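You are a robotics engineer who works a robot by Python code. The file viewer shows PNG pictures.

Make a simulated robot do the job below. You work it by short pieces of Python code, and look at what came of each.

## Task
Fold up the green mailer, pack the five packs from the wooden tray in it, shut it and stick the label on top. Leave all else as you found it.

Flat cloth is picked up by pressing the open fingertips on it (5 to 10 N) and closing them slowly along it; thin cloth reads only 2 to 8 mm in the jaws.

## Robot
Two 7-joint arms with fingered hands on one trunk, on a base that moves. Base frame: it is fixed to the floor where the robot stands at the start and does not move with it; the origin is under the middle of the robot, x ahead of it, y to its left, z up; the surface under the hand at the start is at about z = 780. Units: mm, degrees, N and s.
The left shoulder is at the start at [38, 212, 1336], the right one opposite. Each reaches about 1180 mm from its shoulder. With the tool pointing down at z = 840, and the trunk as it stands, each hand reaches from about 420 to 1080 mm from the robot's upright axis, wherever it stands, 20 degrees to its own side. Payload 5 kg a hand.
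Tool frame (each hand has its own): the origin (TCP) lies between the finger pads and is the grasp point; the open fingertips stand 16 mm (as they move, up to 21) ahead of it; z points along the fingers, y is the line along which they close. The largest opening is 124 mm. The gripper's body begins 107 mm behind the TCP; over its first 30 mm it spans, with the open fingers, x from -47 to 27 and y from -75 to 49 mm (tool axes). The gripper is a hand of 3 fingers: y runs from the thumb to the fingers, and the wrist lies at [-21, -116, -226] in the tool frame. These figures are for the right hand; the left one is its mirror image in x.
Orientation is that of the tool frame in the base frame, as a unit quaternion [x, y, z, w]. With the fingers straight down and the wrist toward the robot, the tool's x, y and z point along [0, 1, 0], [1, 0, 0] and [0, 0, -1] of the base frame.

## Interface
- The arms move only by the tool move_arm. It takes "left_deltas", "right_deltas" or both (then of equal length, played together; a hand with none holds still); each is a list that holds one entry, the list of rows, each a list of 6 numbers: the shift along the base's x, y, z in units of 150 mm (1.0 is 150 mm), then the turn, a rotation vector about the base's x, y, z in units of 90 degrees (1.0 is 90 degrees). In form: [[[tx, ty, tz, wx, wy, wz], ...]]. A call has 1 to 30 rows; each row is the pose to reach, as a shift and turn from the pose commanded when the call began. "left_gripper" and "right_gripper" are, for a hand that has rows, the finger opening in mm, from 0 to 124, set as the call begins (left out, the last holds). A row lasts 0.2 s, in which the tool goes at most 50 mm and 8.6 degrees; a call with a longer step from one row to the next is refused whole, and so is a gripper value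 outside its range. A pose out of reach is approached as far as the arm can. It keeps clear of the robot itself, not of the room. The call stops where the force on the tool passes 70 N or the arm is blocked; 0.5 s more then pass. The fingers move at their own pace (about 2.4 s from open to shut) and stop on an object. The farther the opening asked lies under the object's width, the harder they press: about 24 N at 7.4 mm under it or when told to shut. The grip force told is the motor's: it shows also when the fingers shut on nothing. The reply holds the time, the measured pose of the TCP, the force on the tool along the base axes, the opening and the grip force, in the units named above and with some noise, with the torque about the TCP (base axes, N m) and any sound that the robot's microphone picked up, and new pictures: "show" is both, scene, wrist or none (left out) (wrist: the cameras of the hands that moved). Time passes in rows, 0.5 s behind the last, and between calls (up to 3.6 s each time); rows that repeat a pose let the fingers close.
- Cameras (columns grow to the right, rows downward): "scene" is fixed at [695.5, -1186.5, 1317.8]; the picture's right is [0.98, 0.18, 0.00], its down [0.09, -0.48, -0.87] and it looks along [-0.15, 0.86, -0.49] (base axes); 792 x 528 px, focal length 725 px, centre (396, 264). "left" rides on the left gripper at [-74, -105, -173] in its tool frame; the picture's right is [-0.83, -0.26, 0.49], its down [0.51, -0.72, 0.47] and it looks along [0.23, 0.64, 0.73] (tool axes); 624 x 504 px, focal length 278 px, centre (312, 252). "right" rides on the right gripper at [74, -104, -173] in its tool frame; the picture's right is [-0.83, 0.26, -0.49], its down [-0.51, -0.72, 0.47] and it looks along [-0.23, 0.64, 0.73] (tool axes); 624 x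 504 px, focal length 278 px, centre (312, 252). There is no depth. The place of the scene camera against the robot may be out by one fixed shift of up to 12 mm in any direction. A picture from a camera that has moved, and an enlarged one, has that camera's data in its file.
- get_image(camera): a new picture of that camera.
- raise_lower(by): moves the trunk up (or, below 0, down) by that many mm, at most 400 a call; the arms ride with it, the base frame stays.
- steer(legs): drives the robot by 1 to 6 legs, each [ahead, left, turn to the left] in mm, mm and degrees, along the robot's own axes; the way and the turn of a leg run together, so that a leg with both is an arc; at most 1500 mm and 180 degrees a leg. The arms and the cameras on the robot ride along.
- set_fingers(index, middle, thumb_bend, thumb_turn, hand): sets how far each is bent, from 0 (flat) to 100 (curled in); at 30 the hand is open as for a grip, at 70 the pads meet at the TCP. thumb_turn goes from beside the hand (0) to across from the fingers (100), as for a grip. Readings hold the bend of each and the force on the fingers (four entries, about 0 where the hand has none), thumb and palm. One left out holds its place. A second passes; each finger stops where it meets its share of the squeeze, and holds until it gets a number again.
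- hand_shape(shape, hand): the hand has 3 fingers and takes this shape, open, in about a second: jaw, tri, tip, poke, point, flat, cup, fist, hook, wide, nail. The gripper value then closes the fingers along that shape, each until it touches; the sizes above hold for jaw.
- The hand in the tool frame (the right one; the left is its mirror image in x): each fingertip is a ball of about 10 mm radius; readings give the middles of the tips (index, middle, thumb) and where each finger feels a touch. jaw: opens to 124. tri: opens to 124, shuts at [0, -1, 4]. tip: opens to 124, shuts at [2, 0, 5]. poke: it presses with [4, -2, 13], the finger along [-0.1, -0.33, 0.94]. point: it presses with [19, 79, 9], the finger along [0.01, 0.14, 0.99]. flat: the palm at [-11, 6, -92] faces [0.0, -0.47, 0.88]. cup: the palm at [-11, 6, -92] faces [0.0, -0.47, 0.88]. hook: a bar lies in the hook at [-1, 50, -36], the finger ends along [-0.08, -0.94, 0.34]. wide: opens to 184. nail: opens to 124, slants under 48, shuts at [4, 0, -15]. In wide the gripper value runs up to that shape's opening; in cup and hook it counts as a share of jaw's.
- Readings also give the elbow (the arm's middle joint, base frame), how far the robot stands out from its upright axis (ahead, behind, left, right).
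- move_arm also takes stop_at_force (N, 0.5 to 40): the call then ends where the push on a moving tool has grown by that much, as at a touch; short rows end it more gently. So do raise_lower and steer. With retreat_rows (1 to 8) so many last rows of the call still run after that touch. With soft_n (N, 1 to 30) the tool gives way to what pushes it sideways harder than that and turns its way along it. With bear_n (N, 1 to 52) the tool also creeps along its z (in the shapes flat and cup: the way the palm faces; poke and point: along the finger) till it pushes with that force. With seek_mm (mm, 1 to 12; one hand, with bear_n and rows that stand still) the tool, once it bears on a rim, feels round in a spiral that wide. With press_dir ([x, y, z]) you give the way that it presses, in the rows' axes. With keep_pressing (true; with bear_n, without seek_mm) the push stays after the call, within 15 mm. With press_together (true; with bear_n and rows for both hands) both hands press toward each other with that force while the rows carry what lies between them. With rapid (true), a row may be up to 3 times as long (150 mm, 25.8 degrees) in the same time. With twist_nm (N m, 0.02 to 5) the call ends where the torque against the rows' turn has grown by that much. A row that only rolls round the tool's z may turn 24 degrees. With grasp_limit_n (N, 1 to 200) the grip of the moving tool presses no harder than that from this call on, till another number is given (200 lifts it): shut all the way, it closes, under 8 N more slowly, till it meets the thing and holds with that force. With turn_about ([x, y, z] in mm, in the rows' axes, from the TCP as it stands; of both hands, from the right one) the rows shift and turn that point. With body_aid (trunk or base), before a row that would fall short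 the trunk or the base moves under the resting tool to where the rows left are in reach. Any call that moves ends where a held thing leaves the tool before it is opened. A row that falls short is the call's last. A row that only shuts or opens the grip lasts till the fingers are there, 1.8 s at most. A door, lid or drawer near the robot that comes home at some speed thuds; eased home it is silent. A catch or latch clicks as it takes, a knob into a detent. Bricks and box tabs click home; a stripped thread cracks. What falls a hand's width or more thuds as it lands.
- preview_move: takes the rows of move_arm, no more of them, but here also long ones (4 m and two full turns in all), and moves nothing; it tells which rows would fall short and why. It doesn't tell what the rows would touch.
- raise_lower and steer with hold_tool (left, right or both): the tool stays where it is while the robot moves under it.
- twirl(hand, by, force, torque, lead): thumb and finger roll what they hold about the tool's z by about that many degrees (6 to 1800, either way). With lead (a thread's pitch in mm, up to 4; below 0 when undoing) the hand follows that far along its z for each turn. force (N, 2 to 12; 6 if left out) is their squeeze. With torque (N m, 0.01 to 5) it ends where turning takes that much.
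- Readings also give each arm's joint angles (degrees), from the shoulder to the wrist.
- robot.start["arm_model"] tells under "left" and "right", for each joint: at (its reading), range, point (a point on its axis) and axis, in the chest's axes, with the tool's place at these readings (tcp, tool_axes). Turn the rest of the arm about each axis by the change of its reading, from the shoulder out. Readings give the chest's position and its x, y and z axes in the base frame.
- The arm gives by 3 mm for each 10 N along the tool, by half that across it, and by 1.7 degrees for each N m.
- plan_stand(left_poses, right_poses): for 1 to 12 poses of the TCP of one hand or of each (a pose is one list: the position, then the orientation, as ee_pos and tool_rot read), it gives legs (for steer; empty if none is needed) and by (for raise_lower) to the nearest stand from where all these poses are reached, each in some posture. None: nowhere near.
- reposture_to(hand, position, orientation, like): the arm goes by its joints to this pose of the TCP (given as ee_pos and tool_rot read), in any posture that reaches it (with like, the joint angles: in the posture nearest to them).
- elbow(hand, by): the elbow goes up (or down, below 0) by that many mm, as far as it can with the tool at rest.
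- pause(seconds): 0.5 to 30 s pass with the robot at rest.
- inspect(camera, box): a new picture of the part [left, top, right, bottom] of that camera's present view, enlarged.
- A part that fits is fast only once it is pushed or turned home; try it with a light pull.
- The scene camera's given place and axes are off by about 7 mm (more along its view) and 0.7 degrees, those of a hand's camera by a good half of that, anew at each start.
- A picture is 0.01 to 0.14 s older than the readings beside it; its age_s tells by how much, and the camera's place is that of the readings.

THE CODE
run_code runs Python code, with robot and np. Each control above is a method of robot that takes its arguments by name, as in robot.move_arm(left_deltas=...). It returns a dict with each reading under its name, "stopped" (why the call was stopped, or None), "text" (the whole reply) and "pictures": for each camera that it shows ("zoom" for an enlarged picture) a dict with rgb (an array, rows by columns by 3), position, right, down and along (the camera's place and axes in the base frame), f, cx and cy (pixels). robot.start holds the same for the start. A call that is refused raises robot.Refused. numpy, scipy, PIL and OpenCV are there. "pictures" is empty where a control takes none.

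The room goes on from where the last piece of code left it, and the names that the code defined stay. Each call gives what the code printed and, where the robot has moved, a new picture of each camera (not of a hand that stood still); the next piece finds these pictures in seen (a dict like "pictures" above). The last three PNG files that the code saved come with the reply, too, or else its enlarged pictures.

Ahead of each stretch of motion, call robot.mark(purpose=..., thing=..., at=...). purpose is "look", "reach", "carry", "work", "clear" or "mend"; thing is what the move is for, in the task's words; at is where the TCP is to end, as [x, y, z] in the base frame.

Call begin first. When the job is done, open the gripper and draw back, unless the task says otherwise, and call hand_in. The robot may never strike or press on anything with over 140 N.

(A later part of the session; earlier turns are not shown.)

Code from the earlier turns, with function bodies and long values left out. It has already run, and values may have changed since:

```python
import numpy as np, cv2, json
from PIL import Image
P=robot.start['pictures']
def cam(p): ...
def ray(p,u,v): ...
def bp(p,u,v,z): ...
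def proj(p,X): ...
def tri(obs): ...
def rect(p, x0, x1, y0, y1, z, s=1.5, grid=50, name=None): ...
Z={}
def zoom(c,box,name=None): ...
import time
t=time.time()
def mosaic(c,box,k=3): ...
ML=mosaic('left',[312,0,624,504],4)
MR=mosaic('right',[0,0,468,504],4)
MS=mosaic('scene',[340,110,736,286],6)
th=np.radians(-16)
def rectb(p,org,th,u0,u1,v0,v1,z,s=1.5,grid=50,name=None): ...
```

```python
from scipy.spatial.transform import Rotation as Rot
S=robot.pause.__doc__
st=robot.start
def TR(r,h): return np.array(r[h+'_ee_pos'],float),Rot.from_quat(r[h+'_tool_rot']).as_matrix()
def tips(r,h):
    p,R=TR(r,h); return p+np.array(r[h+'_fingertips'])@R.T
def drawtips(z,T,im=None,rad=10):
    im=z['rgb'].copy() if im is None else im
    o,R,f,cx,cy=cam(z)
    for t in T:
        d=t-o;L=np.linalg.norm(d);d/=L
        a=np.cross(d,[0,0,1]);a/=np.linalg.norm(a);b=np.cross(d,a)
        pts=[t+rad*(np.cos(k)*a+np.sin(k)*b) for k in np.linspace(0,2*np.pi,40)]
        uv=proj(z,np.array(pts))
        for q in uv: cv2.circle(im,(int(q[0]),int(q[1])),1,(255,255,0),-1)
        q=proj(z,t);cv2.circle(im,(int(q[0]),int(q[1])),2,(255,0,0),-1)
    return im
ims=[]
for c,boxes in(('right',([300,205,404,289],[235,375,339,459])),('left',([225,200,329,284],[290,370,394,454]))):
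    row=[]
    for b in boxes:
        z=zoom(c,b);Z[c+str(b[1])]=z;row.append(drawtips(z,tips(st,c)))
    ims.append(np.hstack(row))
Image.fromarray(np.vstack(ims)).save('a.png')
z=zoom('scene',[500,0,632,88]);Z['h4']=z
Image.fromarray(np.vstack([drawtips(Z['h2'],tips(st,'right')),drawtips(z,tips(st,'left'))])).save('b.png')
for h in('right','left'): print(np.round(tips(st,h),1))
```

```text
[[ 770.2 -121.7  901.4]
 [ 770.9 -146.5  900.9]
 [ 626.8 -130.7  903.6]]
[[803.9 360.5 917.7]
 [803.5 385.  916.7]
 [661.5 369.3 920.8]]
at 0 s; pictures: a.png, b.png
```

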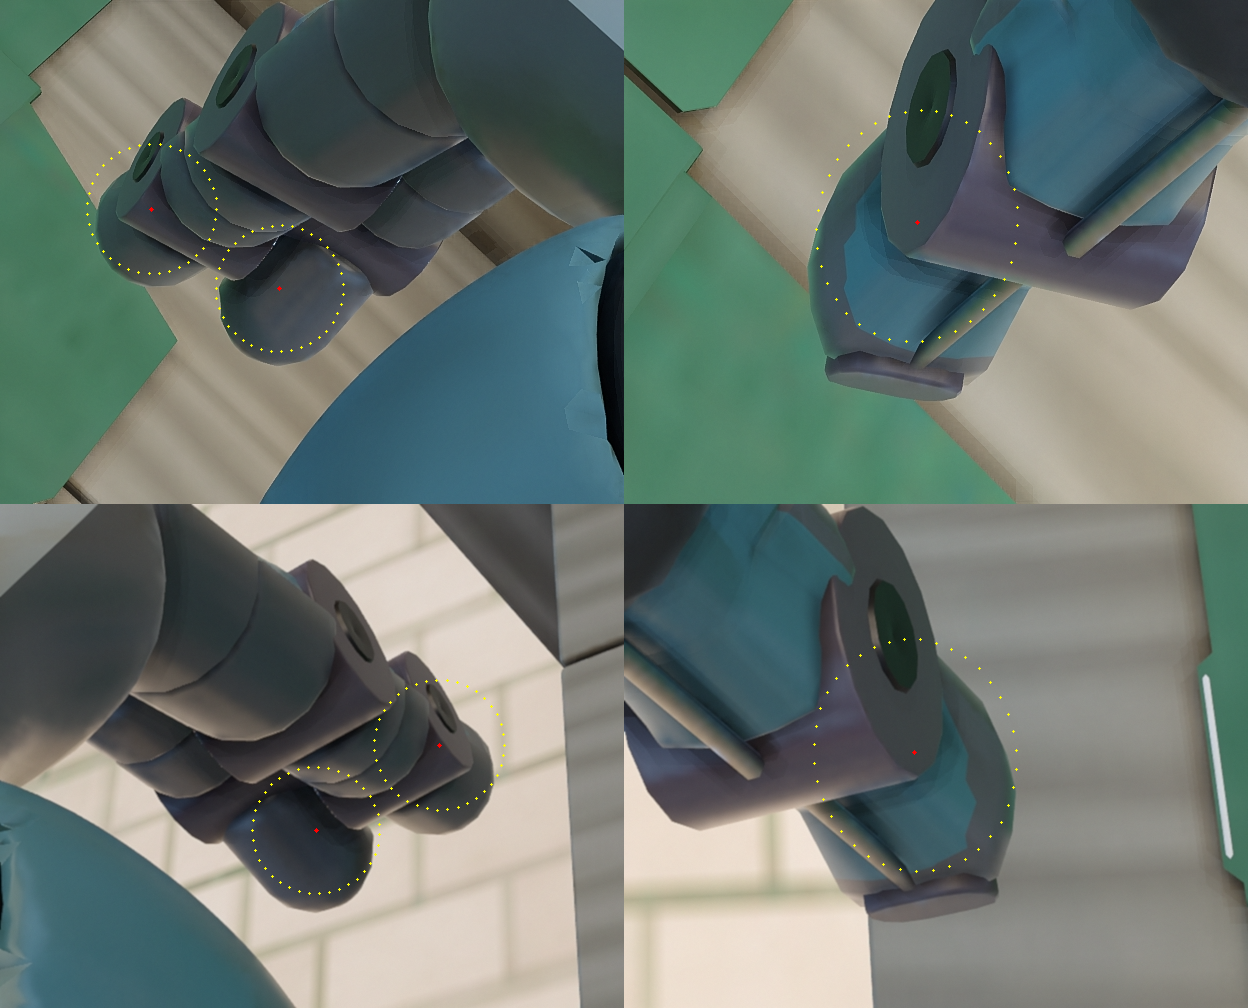

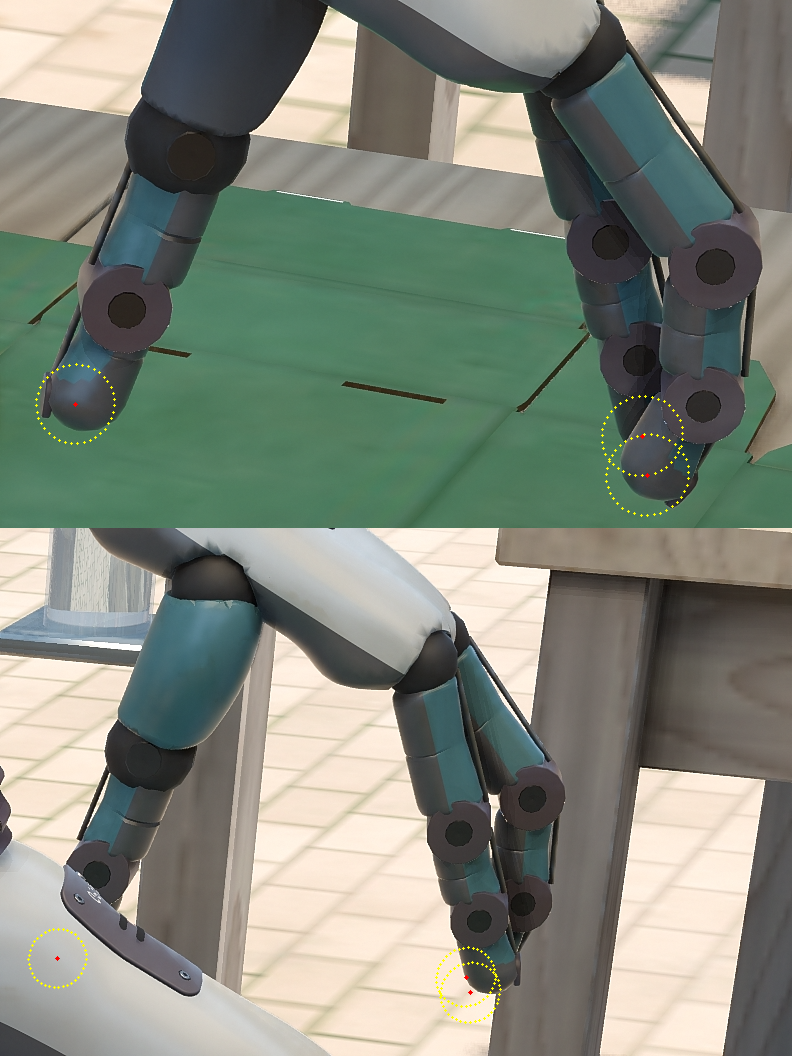

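```python
from scipy.optimize import least_squares
def unrect(col,row,org=[625,85],th=np.radians(-16),u1=440,v1=330,s=1.6,z=783):
    u=u1-(row+.5)/s;v=v1-(col+.5)/s
    return np.array([org[0]+u*np.cos(th)-v*np.sin(th),org[1]+u*np.sin(th)+v*np.cos(th),z])
pts={1:dict(L=(235,236),R=(245,226),S=(210,215)),2:dict(L=(343,190),R=(355,179),S=(328,166)),3:dict(L=(339,443),R=(351,437),S=(319,431)),
4:dict(L=(333,603),S=(308,597)),5:dict(L=(332,657),S=(306,654)),6:dict(L=(330,743),S=(303,743)),7:dict(R=(726,606),S=(703,604)),8:dict(R=(725,661),S=(701,660)),9:dict(R=(724,749),S=(698,749)),
11:dict(R=(726,442),S=(708,436)),12:dict(R=(730,184),S=(714,175)),13:dict(R=(997,584),S=(983,580)),14:dict(R=(864,477),S=(848,470)),15:dict(L=(240,454),R=(250,449),S=(217,441))}
CM={'L':ML,'R':MR,'S':MS};CN={'L':'left','R':'right','S':'scene'}
OBS=[] # (camname, pic, uv, point id or fixed 3d, sigma px)
for k,d in pts.items():
    for c,cr in d.items():
        p=CM[c];X=unrect(*cr);OBS.append((CN[c],p,proj(p,X),k,0.6*p['f']/np.linalg.norm(X-p['position'])))
tR=tips(st,'right');tL=tips(st,'left')
FIX=[('right',Z['right205'],(158,224),tR[0],6),('right',Z['right205'],(283,303),tR[1],6),('right',Z['right375'],(287,240),tR[2],14),
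('left',Z['left200'],(428,263),tL[0],6),('left',Z['left200'],(310,345),tL[1],6),('left',Z['left370'],(288,268),tL[2],14),
('scene',Z['h2'],(87,393),tR[2],4),('scene',Z['h2'],(659,461),tR[1],4),('scene',Z['h4'],(490,439),tL[0],4)]
CORR={c:np.zeros(6) for c in('left','right','scene')}
def corr(p,c,x=None):
    x=CORR[c] if x is None else x
    o,R,f,cx,cy=cam(p);q=dict(p)
    q['position']=o+R.T@x[:3];R2=Rot.from_rotvec(np.radians(x[3:])).as_matrix()@R
    q['right'],q['down'],q['along']=R2;return q
ids=sorted(pts);X0=np.array([unrect(*list(pts[k].values())[0]) for k in ids])
def res(x):
    cs={'left':x[:6],'right':x[6:12],'scene':x[12:18]};zt=x[18];X=x[19:].reshape(-1,3);r=[]
    for c,p,uv,k,s in OBS: r+=list((proj(corr(p,c,cs[c]),X[ids.index(k)])-uv)/s)
    for c,p,uv,T,s in FIX: r+=list((proj(corr(p,c,cs[c]),T)-uv)/s)
    r+=list(x[:12]/np.array([2.5]*3+[.25]*3+[2.5]*3+[.25]*3))+list(x[12:18]/np.array([7,7,9,.45,.45,.45]))
    for k in ids: r.append((X[ids.index(k),2]-zt)/(0.2 if 4<=k<=9 else 4))
    r.append((zt-783)/5)
    return np.array(r)
sol=least_squares(res,np.r_[np.zeros(18),783,X0.ravel()])
print(np.round(sol.x[:19],2),np.sqrt(np.mean(sol.fun**2)))
X=sol.x[19:].reshape(-1,3)
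for k,x in zip(ids,X):print(k,np.round(x,1))
CORR={'left':sol.x[:6],'right':sol.x[6:12],'scene':sol.x[12:18]}
print(np.round(sol.fun,1))
```

```text
[ 6.7000e-01 -2.5300e+00 -2.8600e+00 -2.2000e-01 -7.0000e-02  3.3000e-01
 -5.0000e-01 -2.1000e+00  1.3100e+00 -2.0000e-02 -2.0000e-02 -3.0000e-02
  3.4200e+00 -5.0400e+00  5.2400e+00  4.1000e-01  3.0000e-01 -4.0000e-02
  7.8355e+02] 0.45805664716624506
1 [964.  174.3 782.2]
2 [974.   99.8 781.7]
3 [818.4 146.9 782.3]
4 [721.3 179.1 783.5]
5 [688.4 189.3 783.5]
6 [636.5 205.5 783.6]
7 [651.5 -49.9 783.6]
8 [618.8 -39.8 783.6]
9 [566.3 -24.  783.6]
11 [750.5 -78.2 782.3]
12 [ 904.8 -125.2  782.3]
13 [ 618.3 -216.4  782.9]
14 [ 706.1 -155.1  782.4]
15 [829.  209.7 782.1]
[-0.2 -0.6 -0.2 -0.1 -0.3  0.5 -0.3  0.1  0.4  0.2 -0.3 -0.3  0.4 -0.2
 -0.5 -0.2  0.5  0.5 -0.1 -0.4 -0.5 -0.4  0.1  0.2  0.3 -0.1  0.1  0.3
  0.6  0.1 -0.1  0.2  0.2 -0.  -0.1  0.2  0.3  0.3 -0.2 -0.1 -0.1  0.8
 -0.   0.2  0.1 -0.1 -0.1  0.4  0.3 -0.3  0.1 -0.2 -0.3 -0.   0.3 -0.9
 -1.   0.2 -0.5  0.1  0.4  0.1 -0.6 -0.5 -0.5 -0.2  0.  -0.1  0.8  0.9
  1.1  0.2  0.4  0.4 -1.  -0.1  0.1 -1.1  1.2 -0.3  0.   0.2  0.3 -1.
 -1.1 -0.9 -0.3  1.3 -0.2 -0.8  0.5 -0.1 -0.1 -0.1  0.5 -0.7  0.6  0.9
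  0.7 -0.1 -0.3 -0.5 -0.3 -0.2 -0.   0.   0.   0.1  0.2 -0.3 -0.3 -0.2
 -0.3 -0.4  0.1]
at 0 s; pictures: none, as the robot has not moved
```

```python
BOX=dict(o=np.array([627.5,82.8]),th=np.radians(-16.95))
MSc=corr(MS,'scene');PS=corr(P['scene'],'scene')
rectb(MSc,BOX['o'],BOX['th'],-200,440,-330,330,783.3,1.6,name='a.png')
rectb(PS,BOX['o'],BOX['th'],-400,500,-900,450,780,0.9,100,name='b.png')
# side view of the right hand in tool y-z plane
def planeview(p,O,A,B,a0,a1,b0,b1,s=4,grid=10,name=None):
    # A to the right, B up
    H=int((b1-b0)*s);W=int((a1-a0)*s)
    bs=b1-(np.arange(H)+.5)/s; as_=a0+(np.arange(W)+.5)/s
    X=np.asarray(O,float)+as_[None,:,None]*np.asarray(A,float)+bs[:,None,None]*np.asarray(B,float)
    uv=proj(p,X).astype(np.float32)
    im=cv2.remap(np.ascontiguousarray(p['rgb']),uv[...,0]-.5,uv[...,1]-.5,cv2.INTER_CUBIC)
    ov=im.copy()
    for b in range(int(np.ceil(b0/grid)*grid),int(b1),grid):
        r=int((b1-b)*s);cv2.line(ov,(0,r),(W,r),(255,255,0),1)
        for I in(im,ov):cv2.putText(I,str(b),(2,r-2),0,.4,(255,0,0),1)
    for a in range(int(np.ceil(a0/grid)*grid),int(a1),grid):
        c=int((a-a0)*s);cv2.line(ov,(c,0),(c,H),(255,255,0),1)
        for I in(im,ov):cv2.putText(I,str(a),(c+2,12),0,.4,(255,0,0),1)
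    im=cv2.addWeighted(im,.75,ov,.25,0)
    if name: Image.fromarray(im).save(name)
    return im
MH=corr(mosaic('scene',[380,0,644,190],6),'scene')
p,R=TR(st,'right')
im=planeview(MH,p+R[:,0]*-20,R[:,1],-R[:,2],-160,110,-30,230,4,20,'c.png')
```

```text
at 0 s; pictures: a.png, b.png, c.png
```

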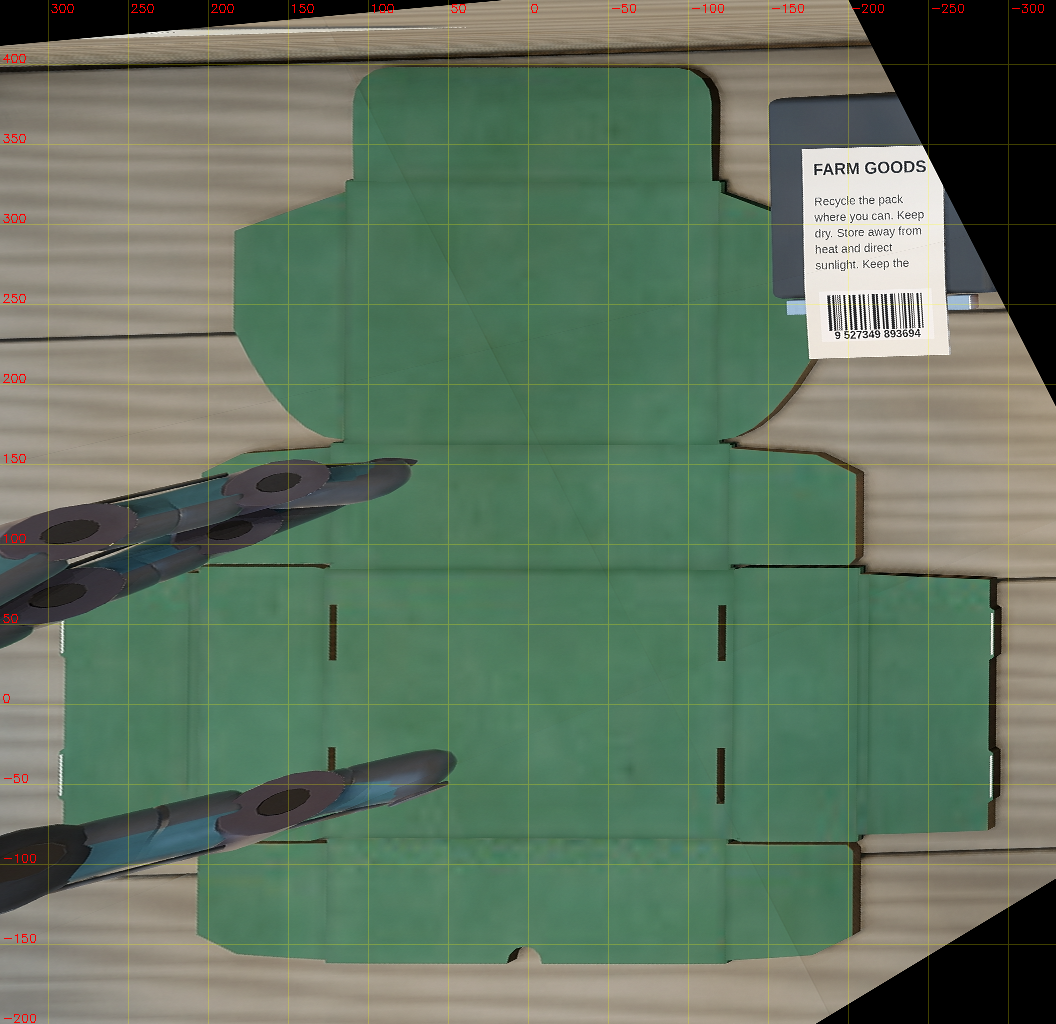

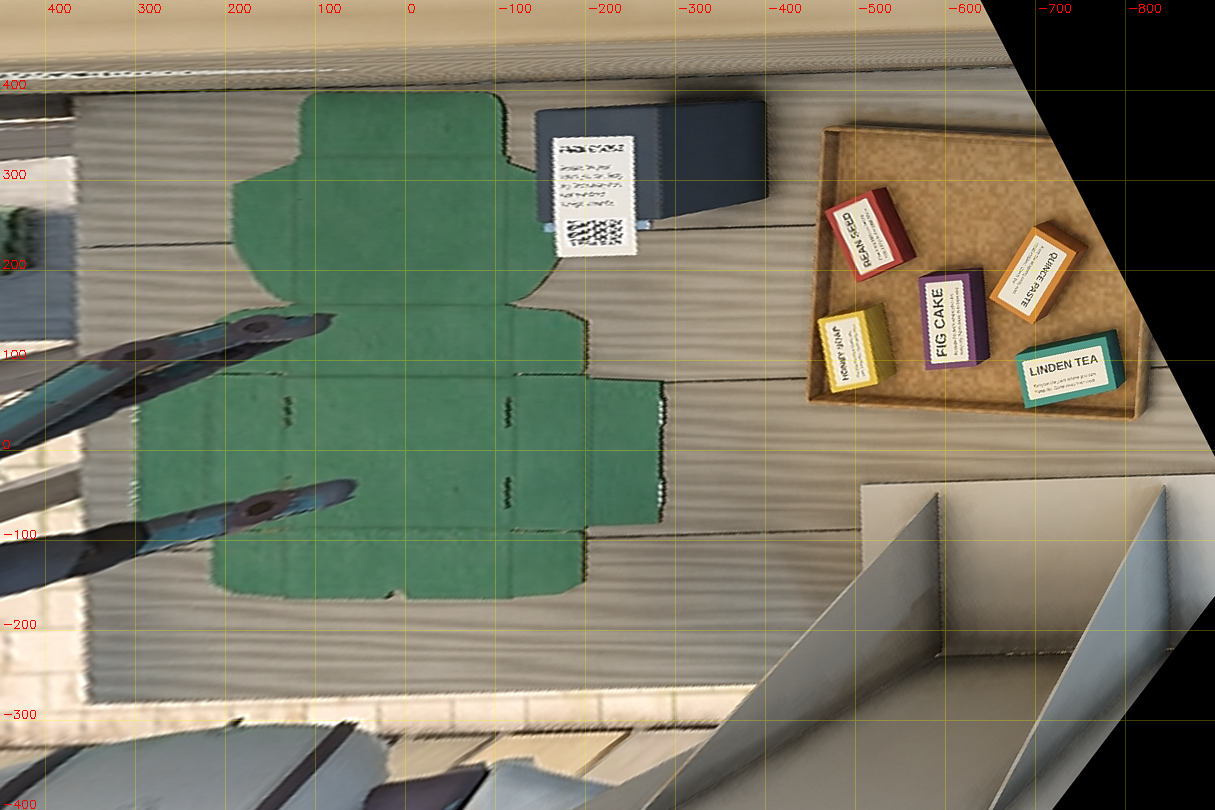

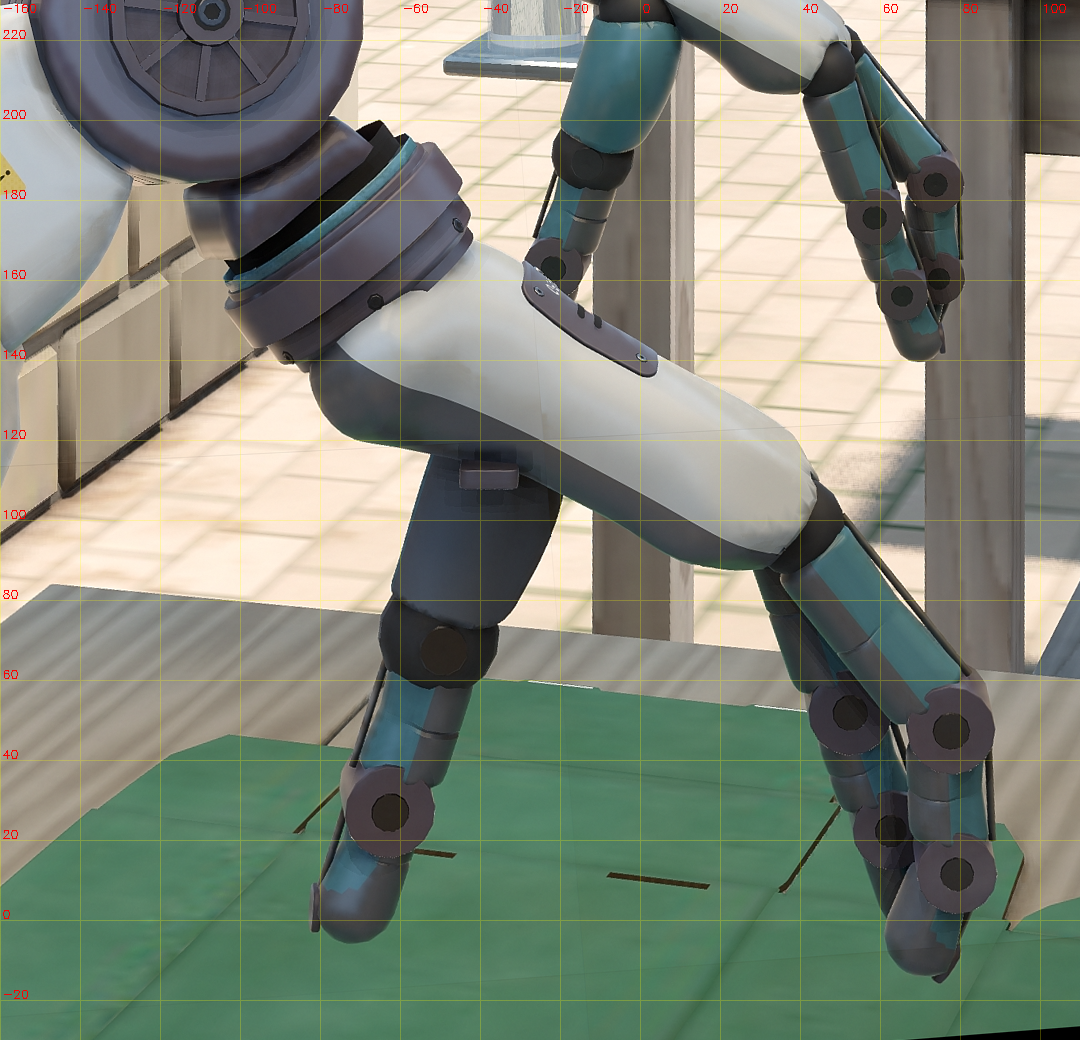

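```python
def Rb():
    c,s=np.cos(BOX['th']),np.sin(BOX['th']);return np.array([[c,-s,0],[s,c,0],[0,0,1]])
ZT=780.5
def B2W(q): return np.asarray(q,float)@Rb().T+np.r_[BOX['o'],ZT]
def W2B(p): return (np.asarray(p,float)-np.r_[BOX['o'],ZT])@Rb()
def bpb(p,u,v,h): return W2B(bp(p,u,v,ZT+h))
def hitplane(p,u,v,axis,val):
    o,d=ray(p,u,v);o=W2B(o);d=d@Rb();return o+d*(val-o[axis])/d[axis]
for n,uv in dict(baseplate_corner=(316,309),gusset1_foot=(275,340),gusset1_root=(166,315),gusset2_foot=(132,474),gusset2_root=(3,422)).items(): print(n,np.round(bpb(PS,*uv,3)))
for uu in(-228,-222):
  for n,uv in dict(top_far=(273,118),top_near=(0,257),gus1top=(219,184),gus2top=(39,286)).items(): print(n,np.round(hitplane(PS,*uv,0,uu)))
print('elbow',np.round(W2B(st['right_elbow'])),np.round(W2B(st['left_elbow'])),'robot',np.round(W2B([0,0,780])))
zoom('scene',[0,60,390,320],'a.png')
z=corr(Z['s4'],'scene')
for n,uv in dict(fl=(193,415),fr=(545,503)).items(): print(n,np.round(bpb(z,*uv,0),1))
```

```text
baseplate_corner [ -37. -511.    3.]
gusset1_foot [ -45. -594.    3.]
gusset1_root [-207. -614.    3.]
gusset2_foot [ -38. -845.    3.]
gusset2_root [-218. -853.    3.]
top_far [-228. -317.  183.]
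top_near [-228. -795.  176.]
gus1top [-228. -456.  127.]
gus2top [-228. -762.  123.]
top_far [-222. -325.  186.]
top_near [-222. -798.  179.]
gus1top [-222. -462.  130.]
gus2top [-222. -766.  127.]
elbow [-261. -493.  129.] [-472.  187.  158.] robot [-576. -262.   -0.]
fl [ 280.4 -404.1    0. ]
fr [ 387.7 -401.     0. ]
at 0 s; pictures: a.png
```

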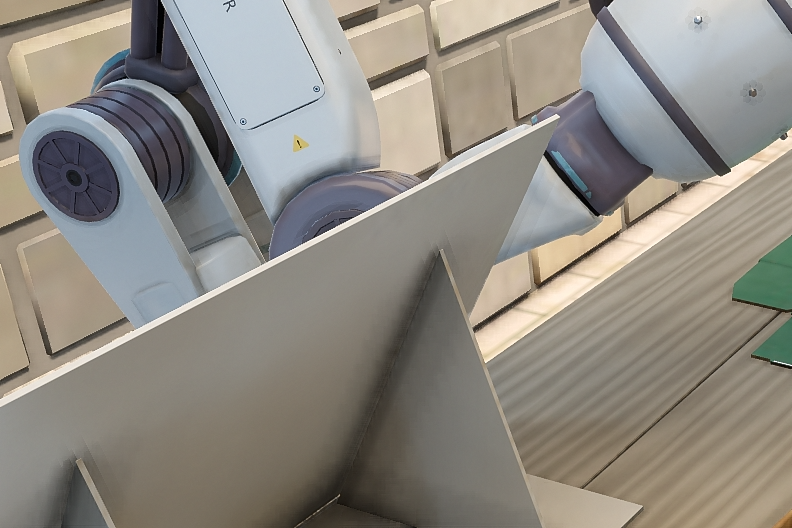

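```python
z=corr(zoom('scene',[0,60,390,320]),'scene')
print('g1 root',np.round(bpb(z,340,496,3)))
for v in(-595,-605): print('g1 top',np.round(hitplane(z,441,250,1,v)))
for v in(-845,-852): print('g2 top',np.round(hitplane(z,79,458,1,v)))
for v in(-500,-512,-520): print('top far',np.round(hitplane(z,558,116,1,v)), 'edge low',np.round(hitplane(z,473,311,1,v)))
z2=zoom('scene',[0,240,330,460],'a.png');z2=corr(z2,'scene')
```

```text
g1 root [-224. -593.    3.]
g1 top [-104. -595.  206.]
g1 top [ -95. -605.  211.]
g2 top [ -99. -845.  205.]
g2 top [ -88. -852.  212.]
top far [ -86. -500.  259.] edge low [-170. -500.  112.]
top far [ -77. -512.  264.] edge low [-160. -512.  120.]
top far [ -71. -520.  267.] edge low [-153. -520.  125.]
at 0 s; pictures: a.png
```

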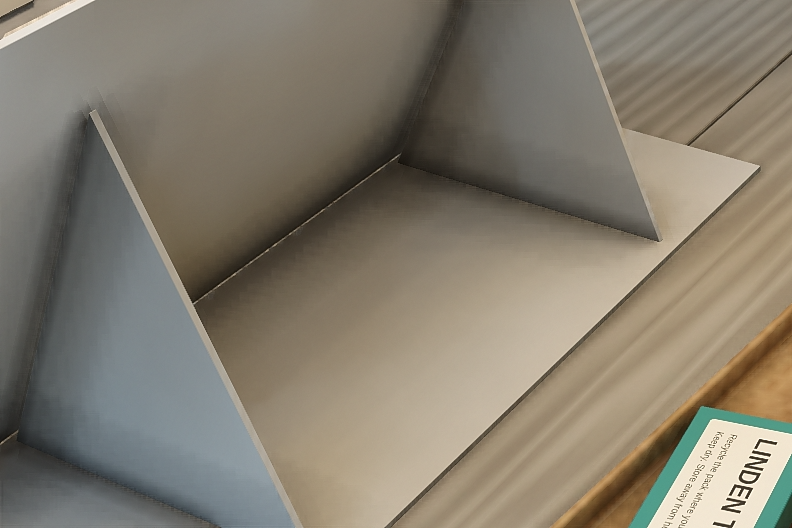

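```python
for uv in((240,226),(420,100),(460,72)): print('brick wall foot',np.round(bp(PS,*uv,0)),np.round(W2B(bp(PS,*uv,0))))
for uv in((527,128),(545,100),(585,130),(710,148)): print('other',np.round(W2B(bp(PS,*uv,0))))
AM=st['arm_model']
def fk(h,q,chest):
    m=AM[h];T=np.eye(4);Ts=[]
    for a,p,qq,q0 in zip(m['axis'],m['point'],q,m['at']):
        a=np.array(a)/np.linalg.norm(a);p=np.array(p);R=Rot.from_rotvec(a*np.radians(qq-q0)).as_matrix()
        Ts.append(T.copy());M=np.eye(4);M[:3,:3]=R;M[:3,3]=p-R@p;T=T@M
    C=chest
    J=[(C@t@np.r_[p,1])[:3] for t,p in zip(Ts,m['point'])]
    E=C@T
    return (E@np.r_[m['tcp'],1])[:3],E[:3,:3]@np.array(m['tool_axes']).T,np.array(J)
def chestT(r):
    C=np.eye(4);C[:3,:3]=np.array(r['chest axes']).T;C[:3,3]=r['chest position'];return C
for h in('left','right'):
    p,R,J=fk(h,st[h+'_joint angles'],chestT(st));print(np.round(p),np.round(J))
zoom('scene',[400,0,792,160],'a.png');
```

```text
brick wall foot [-400. 1288.    0.] [-1334.   853.  -780.]
brick wall foot [  59. 3093.    0.] [-1422.  2714.  -780.]
brick wall foot [ 231. 3771.    0.] [-1455.  3412.  -780.]
other [-680. 2517. -780.]
other [-746. 3055. -780.]
other [-390. 2627. -780.]
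other [ 245. 2643. -780.]
[733. 372. 921.] [[  38.  129. 1335.]
 [  38.  213. 1335.]
 [  85.  269. 1212.]
 [ 227.  402.  937.]
 [ 364.  408.  985.]
 [ 617.  393. 1147.]
 [ 650.  393. 1103.]]
[ 699. -130.  905.] [[  38. -127. 1335.]
 [  38. -211. 1335.]
 [  87. -244. 1204.]
 [ 234. -311.  909.]
 [ 361. -262.  961.]
 [ 583. -151. 1130.]
 [ 616. -151. 1086.]]
at 0 s; pictures: a.png
```

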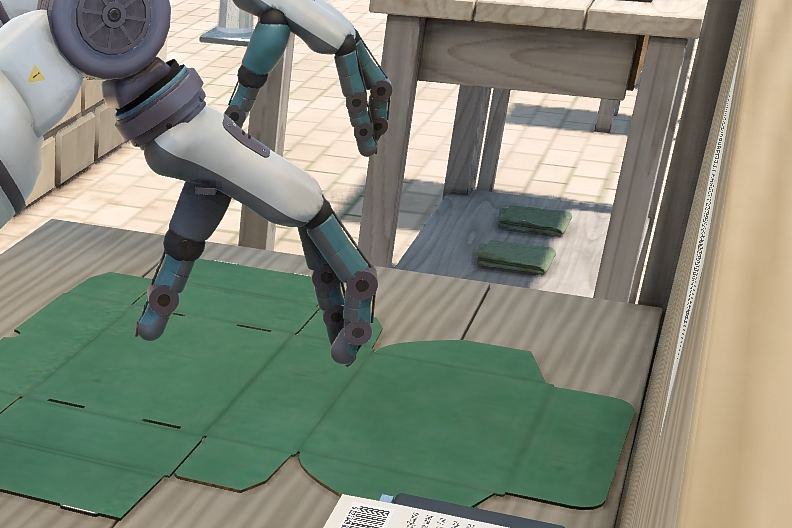

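```python
R0=np.array([[0,1,0],[1,0,0],[0,0,-1]],float).T
def ori(yaw=0,pitch=0,roll=0):
    return Rot.from_euler('ZYX',[yaw,-pitch,roll],degrees=True).as_matrix()@R0
def ypr(Rbx):
    e=Rot.from_matrix(Rbx@R0.T).as_euler('ZYX',degrees=True);return np.round([e[0],-e[1],e[2]],1)
LAST={'r':st};CMD={}
def upd(r,reset=()):
    LAST['r']=r
    for h in reset: CMD[h]=TR(r,h)
    return r
def rep(r=None,hands=('left','right'),full=False):
    r=r or LAST['r']
    print('t',r['time_s'],'stopped:',r['stopped'],[ (k,r[k]) for k in r if 'sound' in k or 'heard' in k])
    for h in hands:
        p,R=TR(r,h)
        print(h,'B',np.round(W2B(p),1),'ypr',ypr(Rb().T@R),'F',np.round(np.array(r[h+'_force'])@Rb(),1),'gap',r[h+'_finger_gap'],'ff',r[h+'_finger forces'],'bend',r[h+'_bend'])
        print('   tips',np.round(W2B(tips(r,h)),1).tolist(),'elb',np.round(W2B(r[h+'_elbow'])),'q',r[h+'_joint angles'])
    if full: print(r['text'])
robot.mark(purpose='reach',thing='green mailer',at=[690,-35,905])
r=upd(robot.steer(legs=[[-20,290,-17]]),('left','right'))
rep(full=True)
print(np.round(W2B(np.r_[r['robot x, y, heading'][:2],ZT])))
```

```text
t 3.0 stopped: None []
left B [ 97.7 388.9 141.8] ypr [-0.4  0.  -0.2] F [-0.1 -0.2  0.1] gap 123.6 ff [0.0, 0.0, 0.0, 0.0, 0.0, 0.1] bend [30.0, 30.0, 30.0, 97.0]
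   tips [[168.4, 379.6, 137.4], [168.2, 404.1, 136.3], [26.1, 389.3, 140.4]] elb [-408.  421.  157.] q [37.0, 23.1, 2.0, 102.0, 22.8, -85.6, 2.9]
right B [  60.  -109.7  124.9] ypr [-0.5 -0.   0. ] F [ 0.   1.4 -0.5] gap 123.7 ff [0.1, 0.0, 0.0, 0.0, 0.0, 0.1] bend [30.0, 30.0, 30.0, 97.0]
   tips [[131.0, -101.8, 120.7], [131.5, -126.6, 120.2], [-12.4, -109.7, 122.7]] elb [-408. -291.  130.] q [36.7, 13.4, -18.5, 110.3, 6.9, -90.3, 21.7]
time_s: 3.0
left_ee_pos: [834.3, 426.3, 922.3]
left_tool_rot: [0.806, 0.593, -0.001, 0.001]
left_force: [-0.2, -0.2, 0.1]
left_wrist_torque: [-0.01, 0.04, 0.03]
left_finger_gap: 123.6
left_finger_force: 0.1
left_shape: jaw
left_bend: [30.0, 30.0, 30.0, 97.0]
left_finger forces: [0.0, 0.0, 0.0, 0.0, 0.0, 0.1]
left_fingertips: [[-8.8, 70.8, 4.5], [15.7, 70.4, 5.5], [0.0, -71.6, 1.4]]
left_joint angles: [37.0, 23.1, 2.0, 102.0, 22.8, -85.6, 2.9]
left_elbow: [359.7, 604.5, 937.7]
right_ee_pos: [652.9, -39.6, 905.4]
right_tool_rot: [0.806, 0.592, 0.0, 0.0]
right_force: [0.4, 1.3, -0.5]
right_wrist_torque: [-0.01, 0.01, -0.03]
right_finger_gap: 123.7
right_finger_force: 0.0
right_shape: jaw
right_bend: [30.0, 30.0, 30.0, 97.0]
right_finger forces: [0.1, 0.0, 0.0, 0.0, 0.0, 0.1]
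right_fingertips: [[8.4, 71.0, 4.2], [-16.4, 71.7, 4.7], [-0.6, -72.4, 2.2]]
right_joint angles: [36.7, 13.4, -18.5, 110.3, 6.9, -90.3, 21.7]
right_elbow: [152.6, -76.5, 910.3]
trunk travel left (down, up): [-520.0, 43.0]
robot x, y, heading: [25.7, 289.8, -17.5]
stands out: [829.0, 260.0, 478.0, 389.0]
chest position: [42.3, 286.5, 1341.7]
chest axes: [[0.9167, -0.2866, -0.2786], [0.2982, 0.9545, -0.0007], [0.2661, -0.0824, 0.9604]]
[-636.   23.    0.]
at 3 s; pictures: scene, right, left
```

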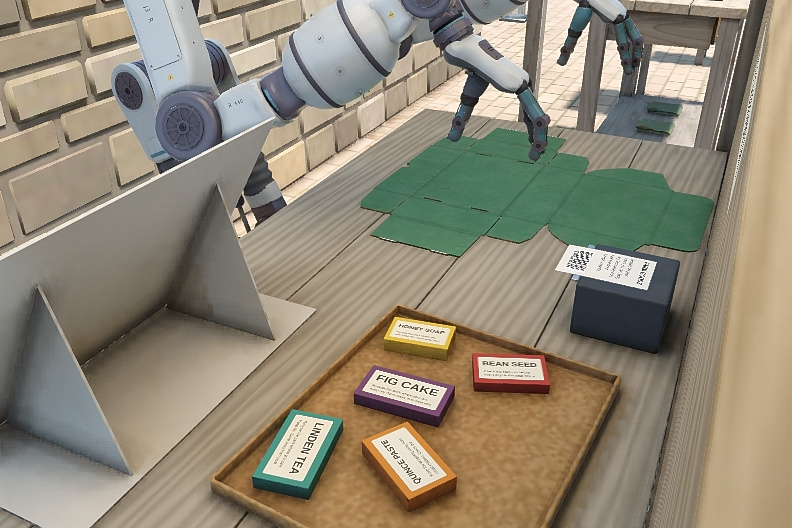

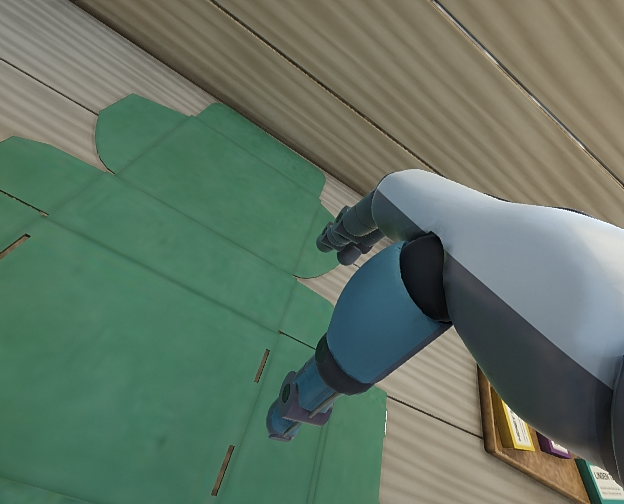

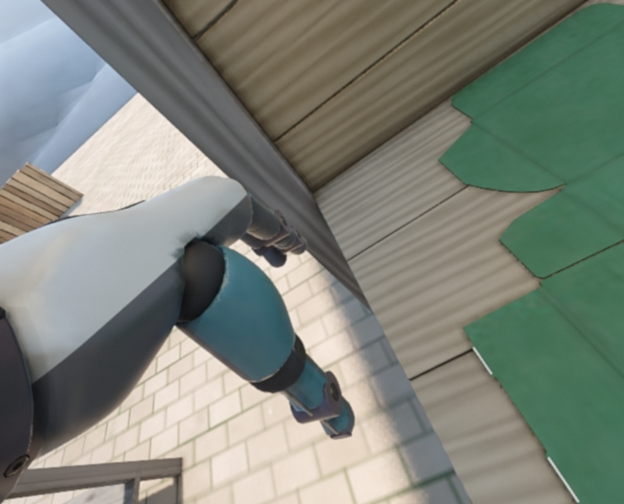

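```python
TH=2.4
def hinge(p,a,ang):
    R=Rot.from_rotvec(np.array(a,float)*np.radians(ang)).as_matrix();p=np.array(p,float);M=np.eye(4);M[:3,:3]=R;M[:3,3]=p-R@p;return M
ANG0=dict(F=0,K=0,FL=0,FR=0,KL=0,KR=0,L=0,R=0,L2=0,R2=0,L3=0,R3=0,lid=0,WL=0,WR=0,T=0)
def panels(A):
    a=dict(ANG0);a.update(A);h=TH/2;out={};I=np.eye(4)
    out['base']=(I,[(-84,-129.3),(84,-129.3),(84,129.3),(-84,129.3)])
    MF=hinge((-84,0,h),(0,1,0),a['F']);MK=hinge((84,0,h),(0,-1,0),a['K'])
    out['F']=(MF,[(-84,-125.5),(-84,125.5),(-162,125.5),(-162,11),(-152,0),(-162,-11),(-162,-125.5)])
    out['K']=(MK,[(84,-125.5),(84,125.5),(162.5,125.5),(162.5,-125.5)])
    Ml=MK@hinge((162.5,0,h),(0,-1,0),a['lid'])
    out['lid']=(Ml,[(162.5,-117),(162.5,117),(327,117),(327,-117)])
    out['T']=(Ml@hinge((327,0,h),(0,-1,0),a['T']),[(327,-112),(327,112),(380,112),(393,106),(399,93),(399,-93),(393,-106),(380,-112)])
    for s,n in((1,'L'),(-1,'R')):
        for k,M,sg in(('F',MF,-1),('K',MK,1)):
            out[k+n]=(M@hinge((0,s*125.5,h),(s,0,0),a[k+n]),[(sg*x,s*y) for x,y in[(87,125.5),(87,200),(91,204.5),(144,204.5),(156,181),(160,125.5)]])
        M1=hinge((0,s*129.3,h),(s,0,0),a[n]);M2=M1@hinge((0,s*206.8,h),(s,0,0),a[n+'2']);M3=M2@hinge((0,s*213.8,h),(s,0,0),a[n+'3'])
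        out[n]=(M1,[(-84.5,s*129.3),(84.5,s*129.3),(84.5,s*206.8),(-84.5,s*206.8)])
        out[n+'2']=(M2,[(-81,s*206.8),(81,s*206.8),(81,s*213.8),(-81,s*213.8)])
        out[n+'3']=(M3,[(x,s*y) for x,y in[(-81,213.8),(81,213.8),(77.5,288.7),(60,288.7),(59,291.5),(30,291.5),(29,288.7),(-29,288.7),(-30,291.5),(-59,291.5),(-60,288.7),(-77.5,288.7)]])
        out['W'+n]=(Ml@hinge((0,s*117,h),(s,0,0),a['W'+n]),[(x,s*y) for x,y in[(165,117),(168,131),(181,151),(200,167),(233,186),(296,186),(320,117)]])
        for i,x in enumerate((-45,45)): out['slot%s%d'%(n,i)]=(I,[(x-17.5,s*119.5),(x+17.5,s*119.5),(x+17.5,s*123.7),(x-17.5,s*123.7)])
    return out
def ppt(A,name,x,y,z=TH):
    M=panels(A)[name][0];return (M@np.array([x,y,z,1.]))[:3]
def overlay(p,A,im=None,only=None,col=(255,0,255),z=TH):
    im=p['rgb'].copy() if im is None else im
    o,R,f,cx,cy=cam(p)
    for n,(M,poly) in panels(A).items():
        if only and n not in only: continue
        Q=B2W(np.array([(M@np.array([x,y,z,1.]))[:3] for x,y in poly]))
        if (((Q-o)@R[2])<15).any(): continue
        uv=proj(p,Q)-.5
        cv2.polylines(im,[np.round(uv*16).astype(np.int32)],True,col,1,cv2.LINE_AA,4)
    return im
def pic(c,box=None):
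    return corr(zoom(c,box) if box else robot.get_image(camera=c)['pictures'][c],c)
def save(im,n): Image.fromarray(im).save(n)
save(overlay(pic('scene',[350,110,730,290]),{}),'a.png')
save(np.hstack([overlay(pic('left',[364,40,624,504]),{}),overlay(pic('right',[0,80,420,504]),{})]),'b.png')
```

```text
at 3 s; pictures: a.png, b.png
```

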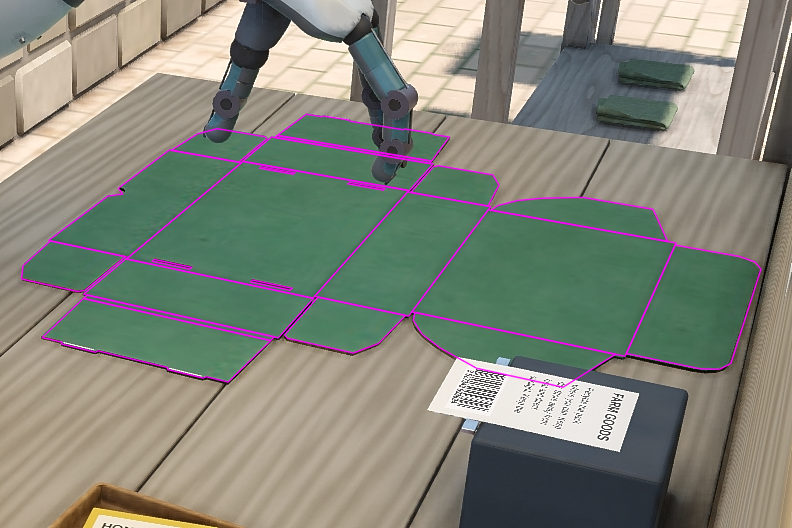

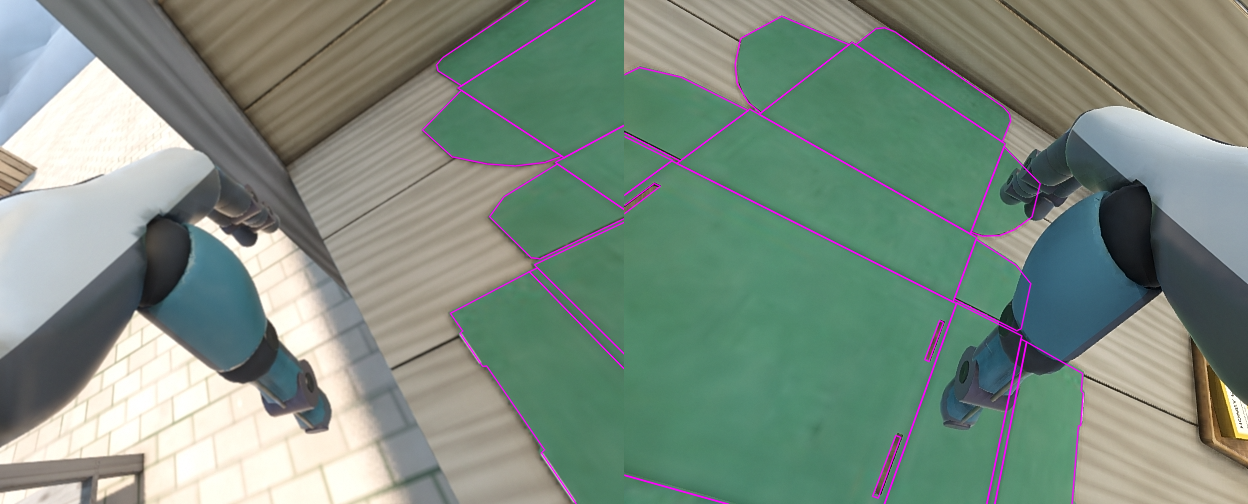

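```python
from scipy.spatial.transform import Slerp
from scipy.ndimage import gaussian_filter1d
def cur(h):
    p,R=CMD[h];return W2B(p),Rb().T@R
def path(h,wps,step,astep,smooth=0):
    p0,R0_=cur(h);Ps=[p0];Rs=[R0_]
    for w in wps:
        Ps.append(np.array(w[0],float));Rs.append(Rs[-1] if w[1] is None else w[1])
    Ps=np.array(Ps);RR=Rot.from_matrix(np.array(Rs))
    d=[max(np.linalg.norm(Ps[i+1]-Ps[i])/step,np.degrees((RR[i+1]*RR[i].inv()).magnitude())/astep,1e-3) for i in range(len(Ps)-1)]
    s=np.r_[0,np.cumsum(d)];return s,Ps,RR
def sample(pa,n,ease=True,smooth=0,sync=False):
    s,Ps,RR=pa
    N=400;tt=np.linspace(0,s[-1],N)
    Pd=np.stack([np.interp(tt,s,Ps[:,k]) for k in range(3)],1)
    if smooth:
        sg=smooth/s[-1]*N;m=int(min(N-1,4*sg+1))
        ext=np.vstack([2*Pd[0]-Pd[m:0:-1],Pd,2*Pd[-1]-Pd[-2:-m-2:-1]])
        Pd=gaussian_filter1d(ext,sg,axis=0)[m:m+N]
    x=np.arange(1,n+1)/n
    if ease:
        w=np.minimum(np.minimum(np.arange(1,n+1),np.arange(n,0,-1))/2.0,1.0);x=np.cumsum(w)/w.sum()
    t=np.clip(x*s[-1],0,s[-1])
    return np.stack([np.interp(t,tt,Pd[:,k]) for k in range(3)],1),Slerp(s,RR)(t).as_matrix()
def rows_for(h,Ps,Rs):
    p0,R0_=CMD[h]
    return [list(map(float,np.r_[(B2W(p)-p0)/150,Rot.from_matrix(Rb()@R@R0_.T).as_rotvec()/(np.pi/2)])) for p,R in zip(Ps,Rs)]
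def est_cmd(r,h):
    p,R=TR(r,h);F=np.array(r[h+'_force']);
    if np.linalg.norm(F)<1.5: return p,R
    f=R.T@F;return p-R@(f*np.array([.15,.15,.3])),R
LOG=[]
def go(left=None,right=None,step=36,astep=7.5,n=None,ease=True,smooth=0,hold=0,preview=False,lg=None,rg=None,quiet=False,**kw):
    W={h:w for h,w in(('left',left),('right',right)) if w is not None}
    pa={h:path(h,w,step,astep) for h,w in W.items()}
    if n is None: n=int(np.ceil(max(p[0][-1] for p in pa.values())-1e-6))+(1 if ease else 0)
    n=max(n,1);A={};END={}
    for h in W:
        Ps,Rs=sample(pa[h],n,ease and n>2,smooth)
        rows=rows_for(h,Ps,Rs);rows+= [rows[-1]]*hold
        A[h+'_deltas']=[rows];END[h]=(B2W(Ps[-1]),Rb()@Rs[-1])
    if preview:
        r=robot.preview_move(**A);print(n,'rows:',r['text']);return r
    if lg is not None:A['left_gripper']=lg
    if rg is not None:A['right_gripper']=rg
    if 'press_dir' in kw: kw['press_dir']=list(map(float,Rb()@np.array(kw['press_dir'],float)))
    r=robot.move_arm(**A,**kw);upd(r);LOG.append({k:v for k,v in r.items() if k!='pictures'})
    for h in W:
        e=est_cmd(r,h)
        if r['stopped'] or 'bear_n' in kw or 'soft_n' in kw or np.linalg.norm(e[0]-END[h][0])>6: CMD[h]=e
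        else: CMD[h]=END[h]
        if not r['stopped'] and np.linalg.norm(e[0]-END[h][0])>6: print('!! off target',h,np.round(W2B(e[0])-W2B(END[h][0]),1))
    if not quiet: rep(r,list(W))
    extra=[l for l in r['text'].split('\n') if not l.startswith(('left_','right_','time_s','trunk travel','robot x','stands out','chest'))]
    if extra: print('TEXT:',extra)
    return r
def mark(purpose,thing,atB): robot.mark(purpose=purpose,thing=thing,at=[float(round(x)) for x in B2W(atB)])
def shape(s,h):
    r=upd(robot.hand_shape(shape=s,hand=h));return r
LW=[([30,80,35],ori(-45))];RW=[([-135,-60,45],ori(5,15))]
go(left=LW,right=RW,preview=True)
go(right=[([-135,-60,15],ori(5,15))],preview=True)
go(right=[([-135,-60,15],ori(5,35))],preview=True)
```

```text
11 rows: every row is in reach
left fingertips at the last pose, as now bent (base frame): [[705.0, 84.0, 811.0], [727.0, 96.0, 810.0], [646.0, 215.0, 814.0]]
right fingertips at the last pose, as now bent (base frame): [[551.0, 58.0, 840.0], [547.0, 33.0, 839.0], [413.0, 78.0, 805.0]]
8 rows: every row is in reach
right fingertips at the last pose, as now bent (base frame): [[551.0, 58.0, 810.0], [547.0, 33.0, 809.0], [413.0, 78.0, 775.0]]
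8 rows: every row is in reach
right fingertips at the last pose, as now bent (base frame): [[542.0, 60.0, 833.0], [538.0, 35.0, 833.0], [424.0, 75.0, 753.0]]
at 3 s; pictures: scene
```

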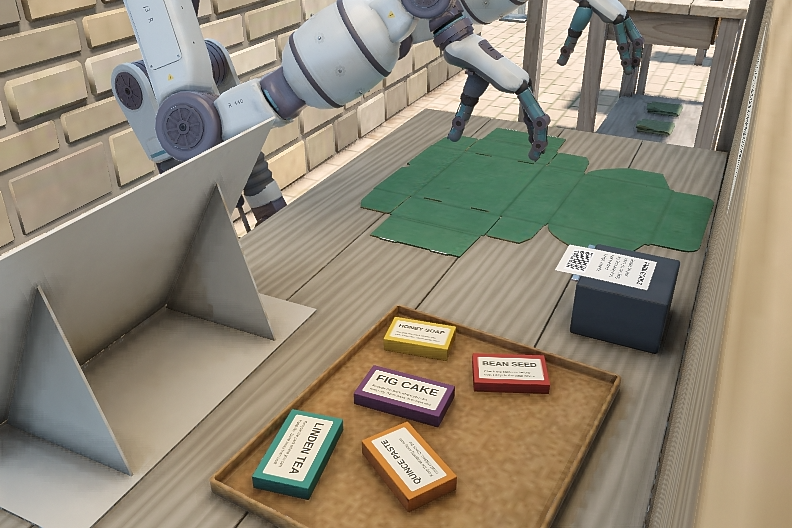

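```python
mark('reach','green mailer: front wall',[-140,-70,48])
shape('nail','right')
r=go(left=[([30,80,30],ori(-60))],right=[([-140,-70,48],ori(5,15))],lg=0,rg=40)
print(r['right_fingertips'],r['left_fingertips'])
z=pic('scene',[350,110,482,198]);save(drawtips(z,tips(r,'right')),'a.png')
```

```text
t 7.1 stopped: None []
left B [31.4 79.5 30. ] ypr [-60.1  -0.2   0.1] F [-0.5 -0.6 -0.2] gap 51.8 ff [0.0, 0.1, 0.0, 0.0, 0.0, 0.1] bend [54.0, 56.0, 51.0, 100.0]
   tips [[41.6, 45.9, 24.6], [61.2, 59.4, 25.1], [11.7, 113.1, 26.8]] elb [-404.  351.  134.] q [37.1, 16.0, -21.6, 97.2, 43.8, -79.5, -33.7]
right B [-139.   -68.9   46.9] ypr [ 5.1 14.9  0. ] F [-0.6 -0.4 -0.3] gap 40.8 ff [0.0, 0.1, 0.0, 0.0, 0.1, 0.1] bend [68.0, 93.0, 50.0, 100.0]
   tips [[-113.9, -62.6, 68.4], [-156.6, -83.3, 101.8], [-172.7, -69.1, 54.7]] elb [-666. -334.  103.] q [4.2, 19.3, -24.7, 132.0, -11.3, -65.8, 28.8]
TEXT: ["left joints allow a turn about the tool's z of: [170.0, -110.0]", "right joints allow a turn about the tool's z of: [20.0, -300.0]"]
[[4.1, 30.3, -14.2], [-12.8, -4.0, -57.9], [2.8, -30.4, -16.2]] [[-7.9, 34.2, 5.3], [15.8, 32.3, 4.8], [-0.3, -38.9, 3.3]]
at 8 s; pictures: scene, right, left, a.png
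```

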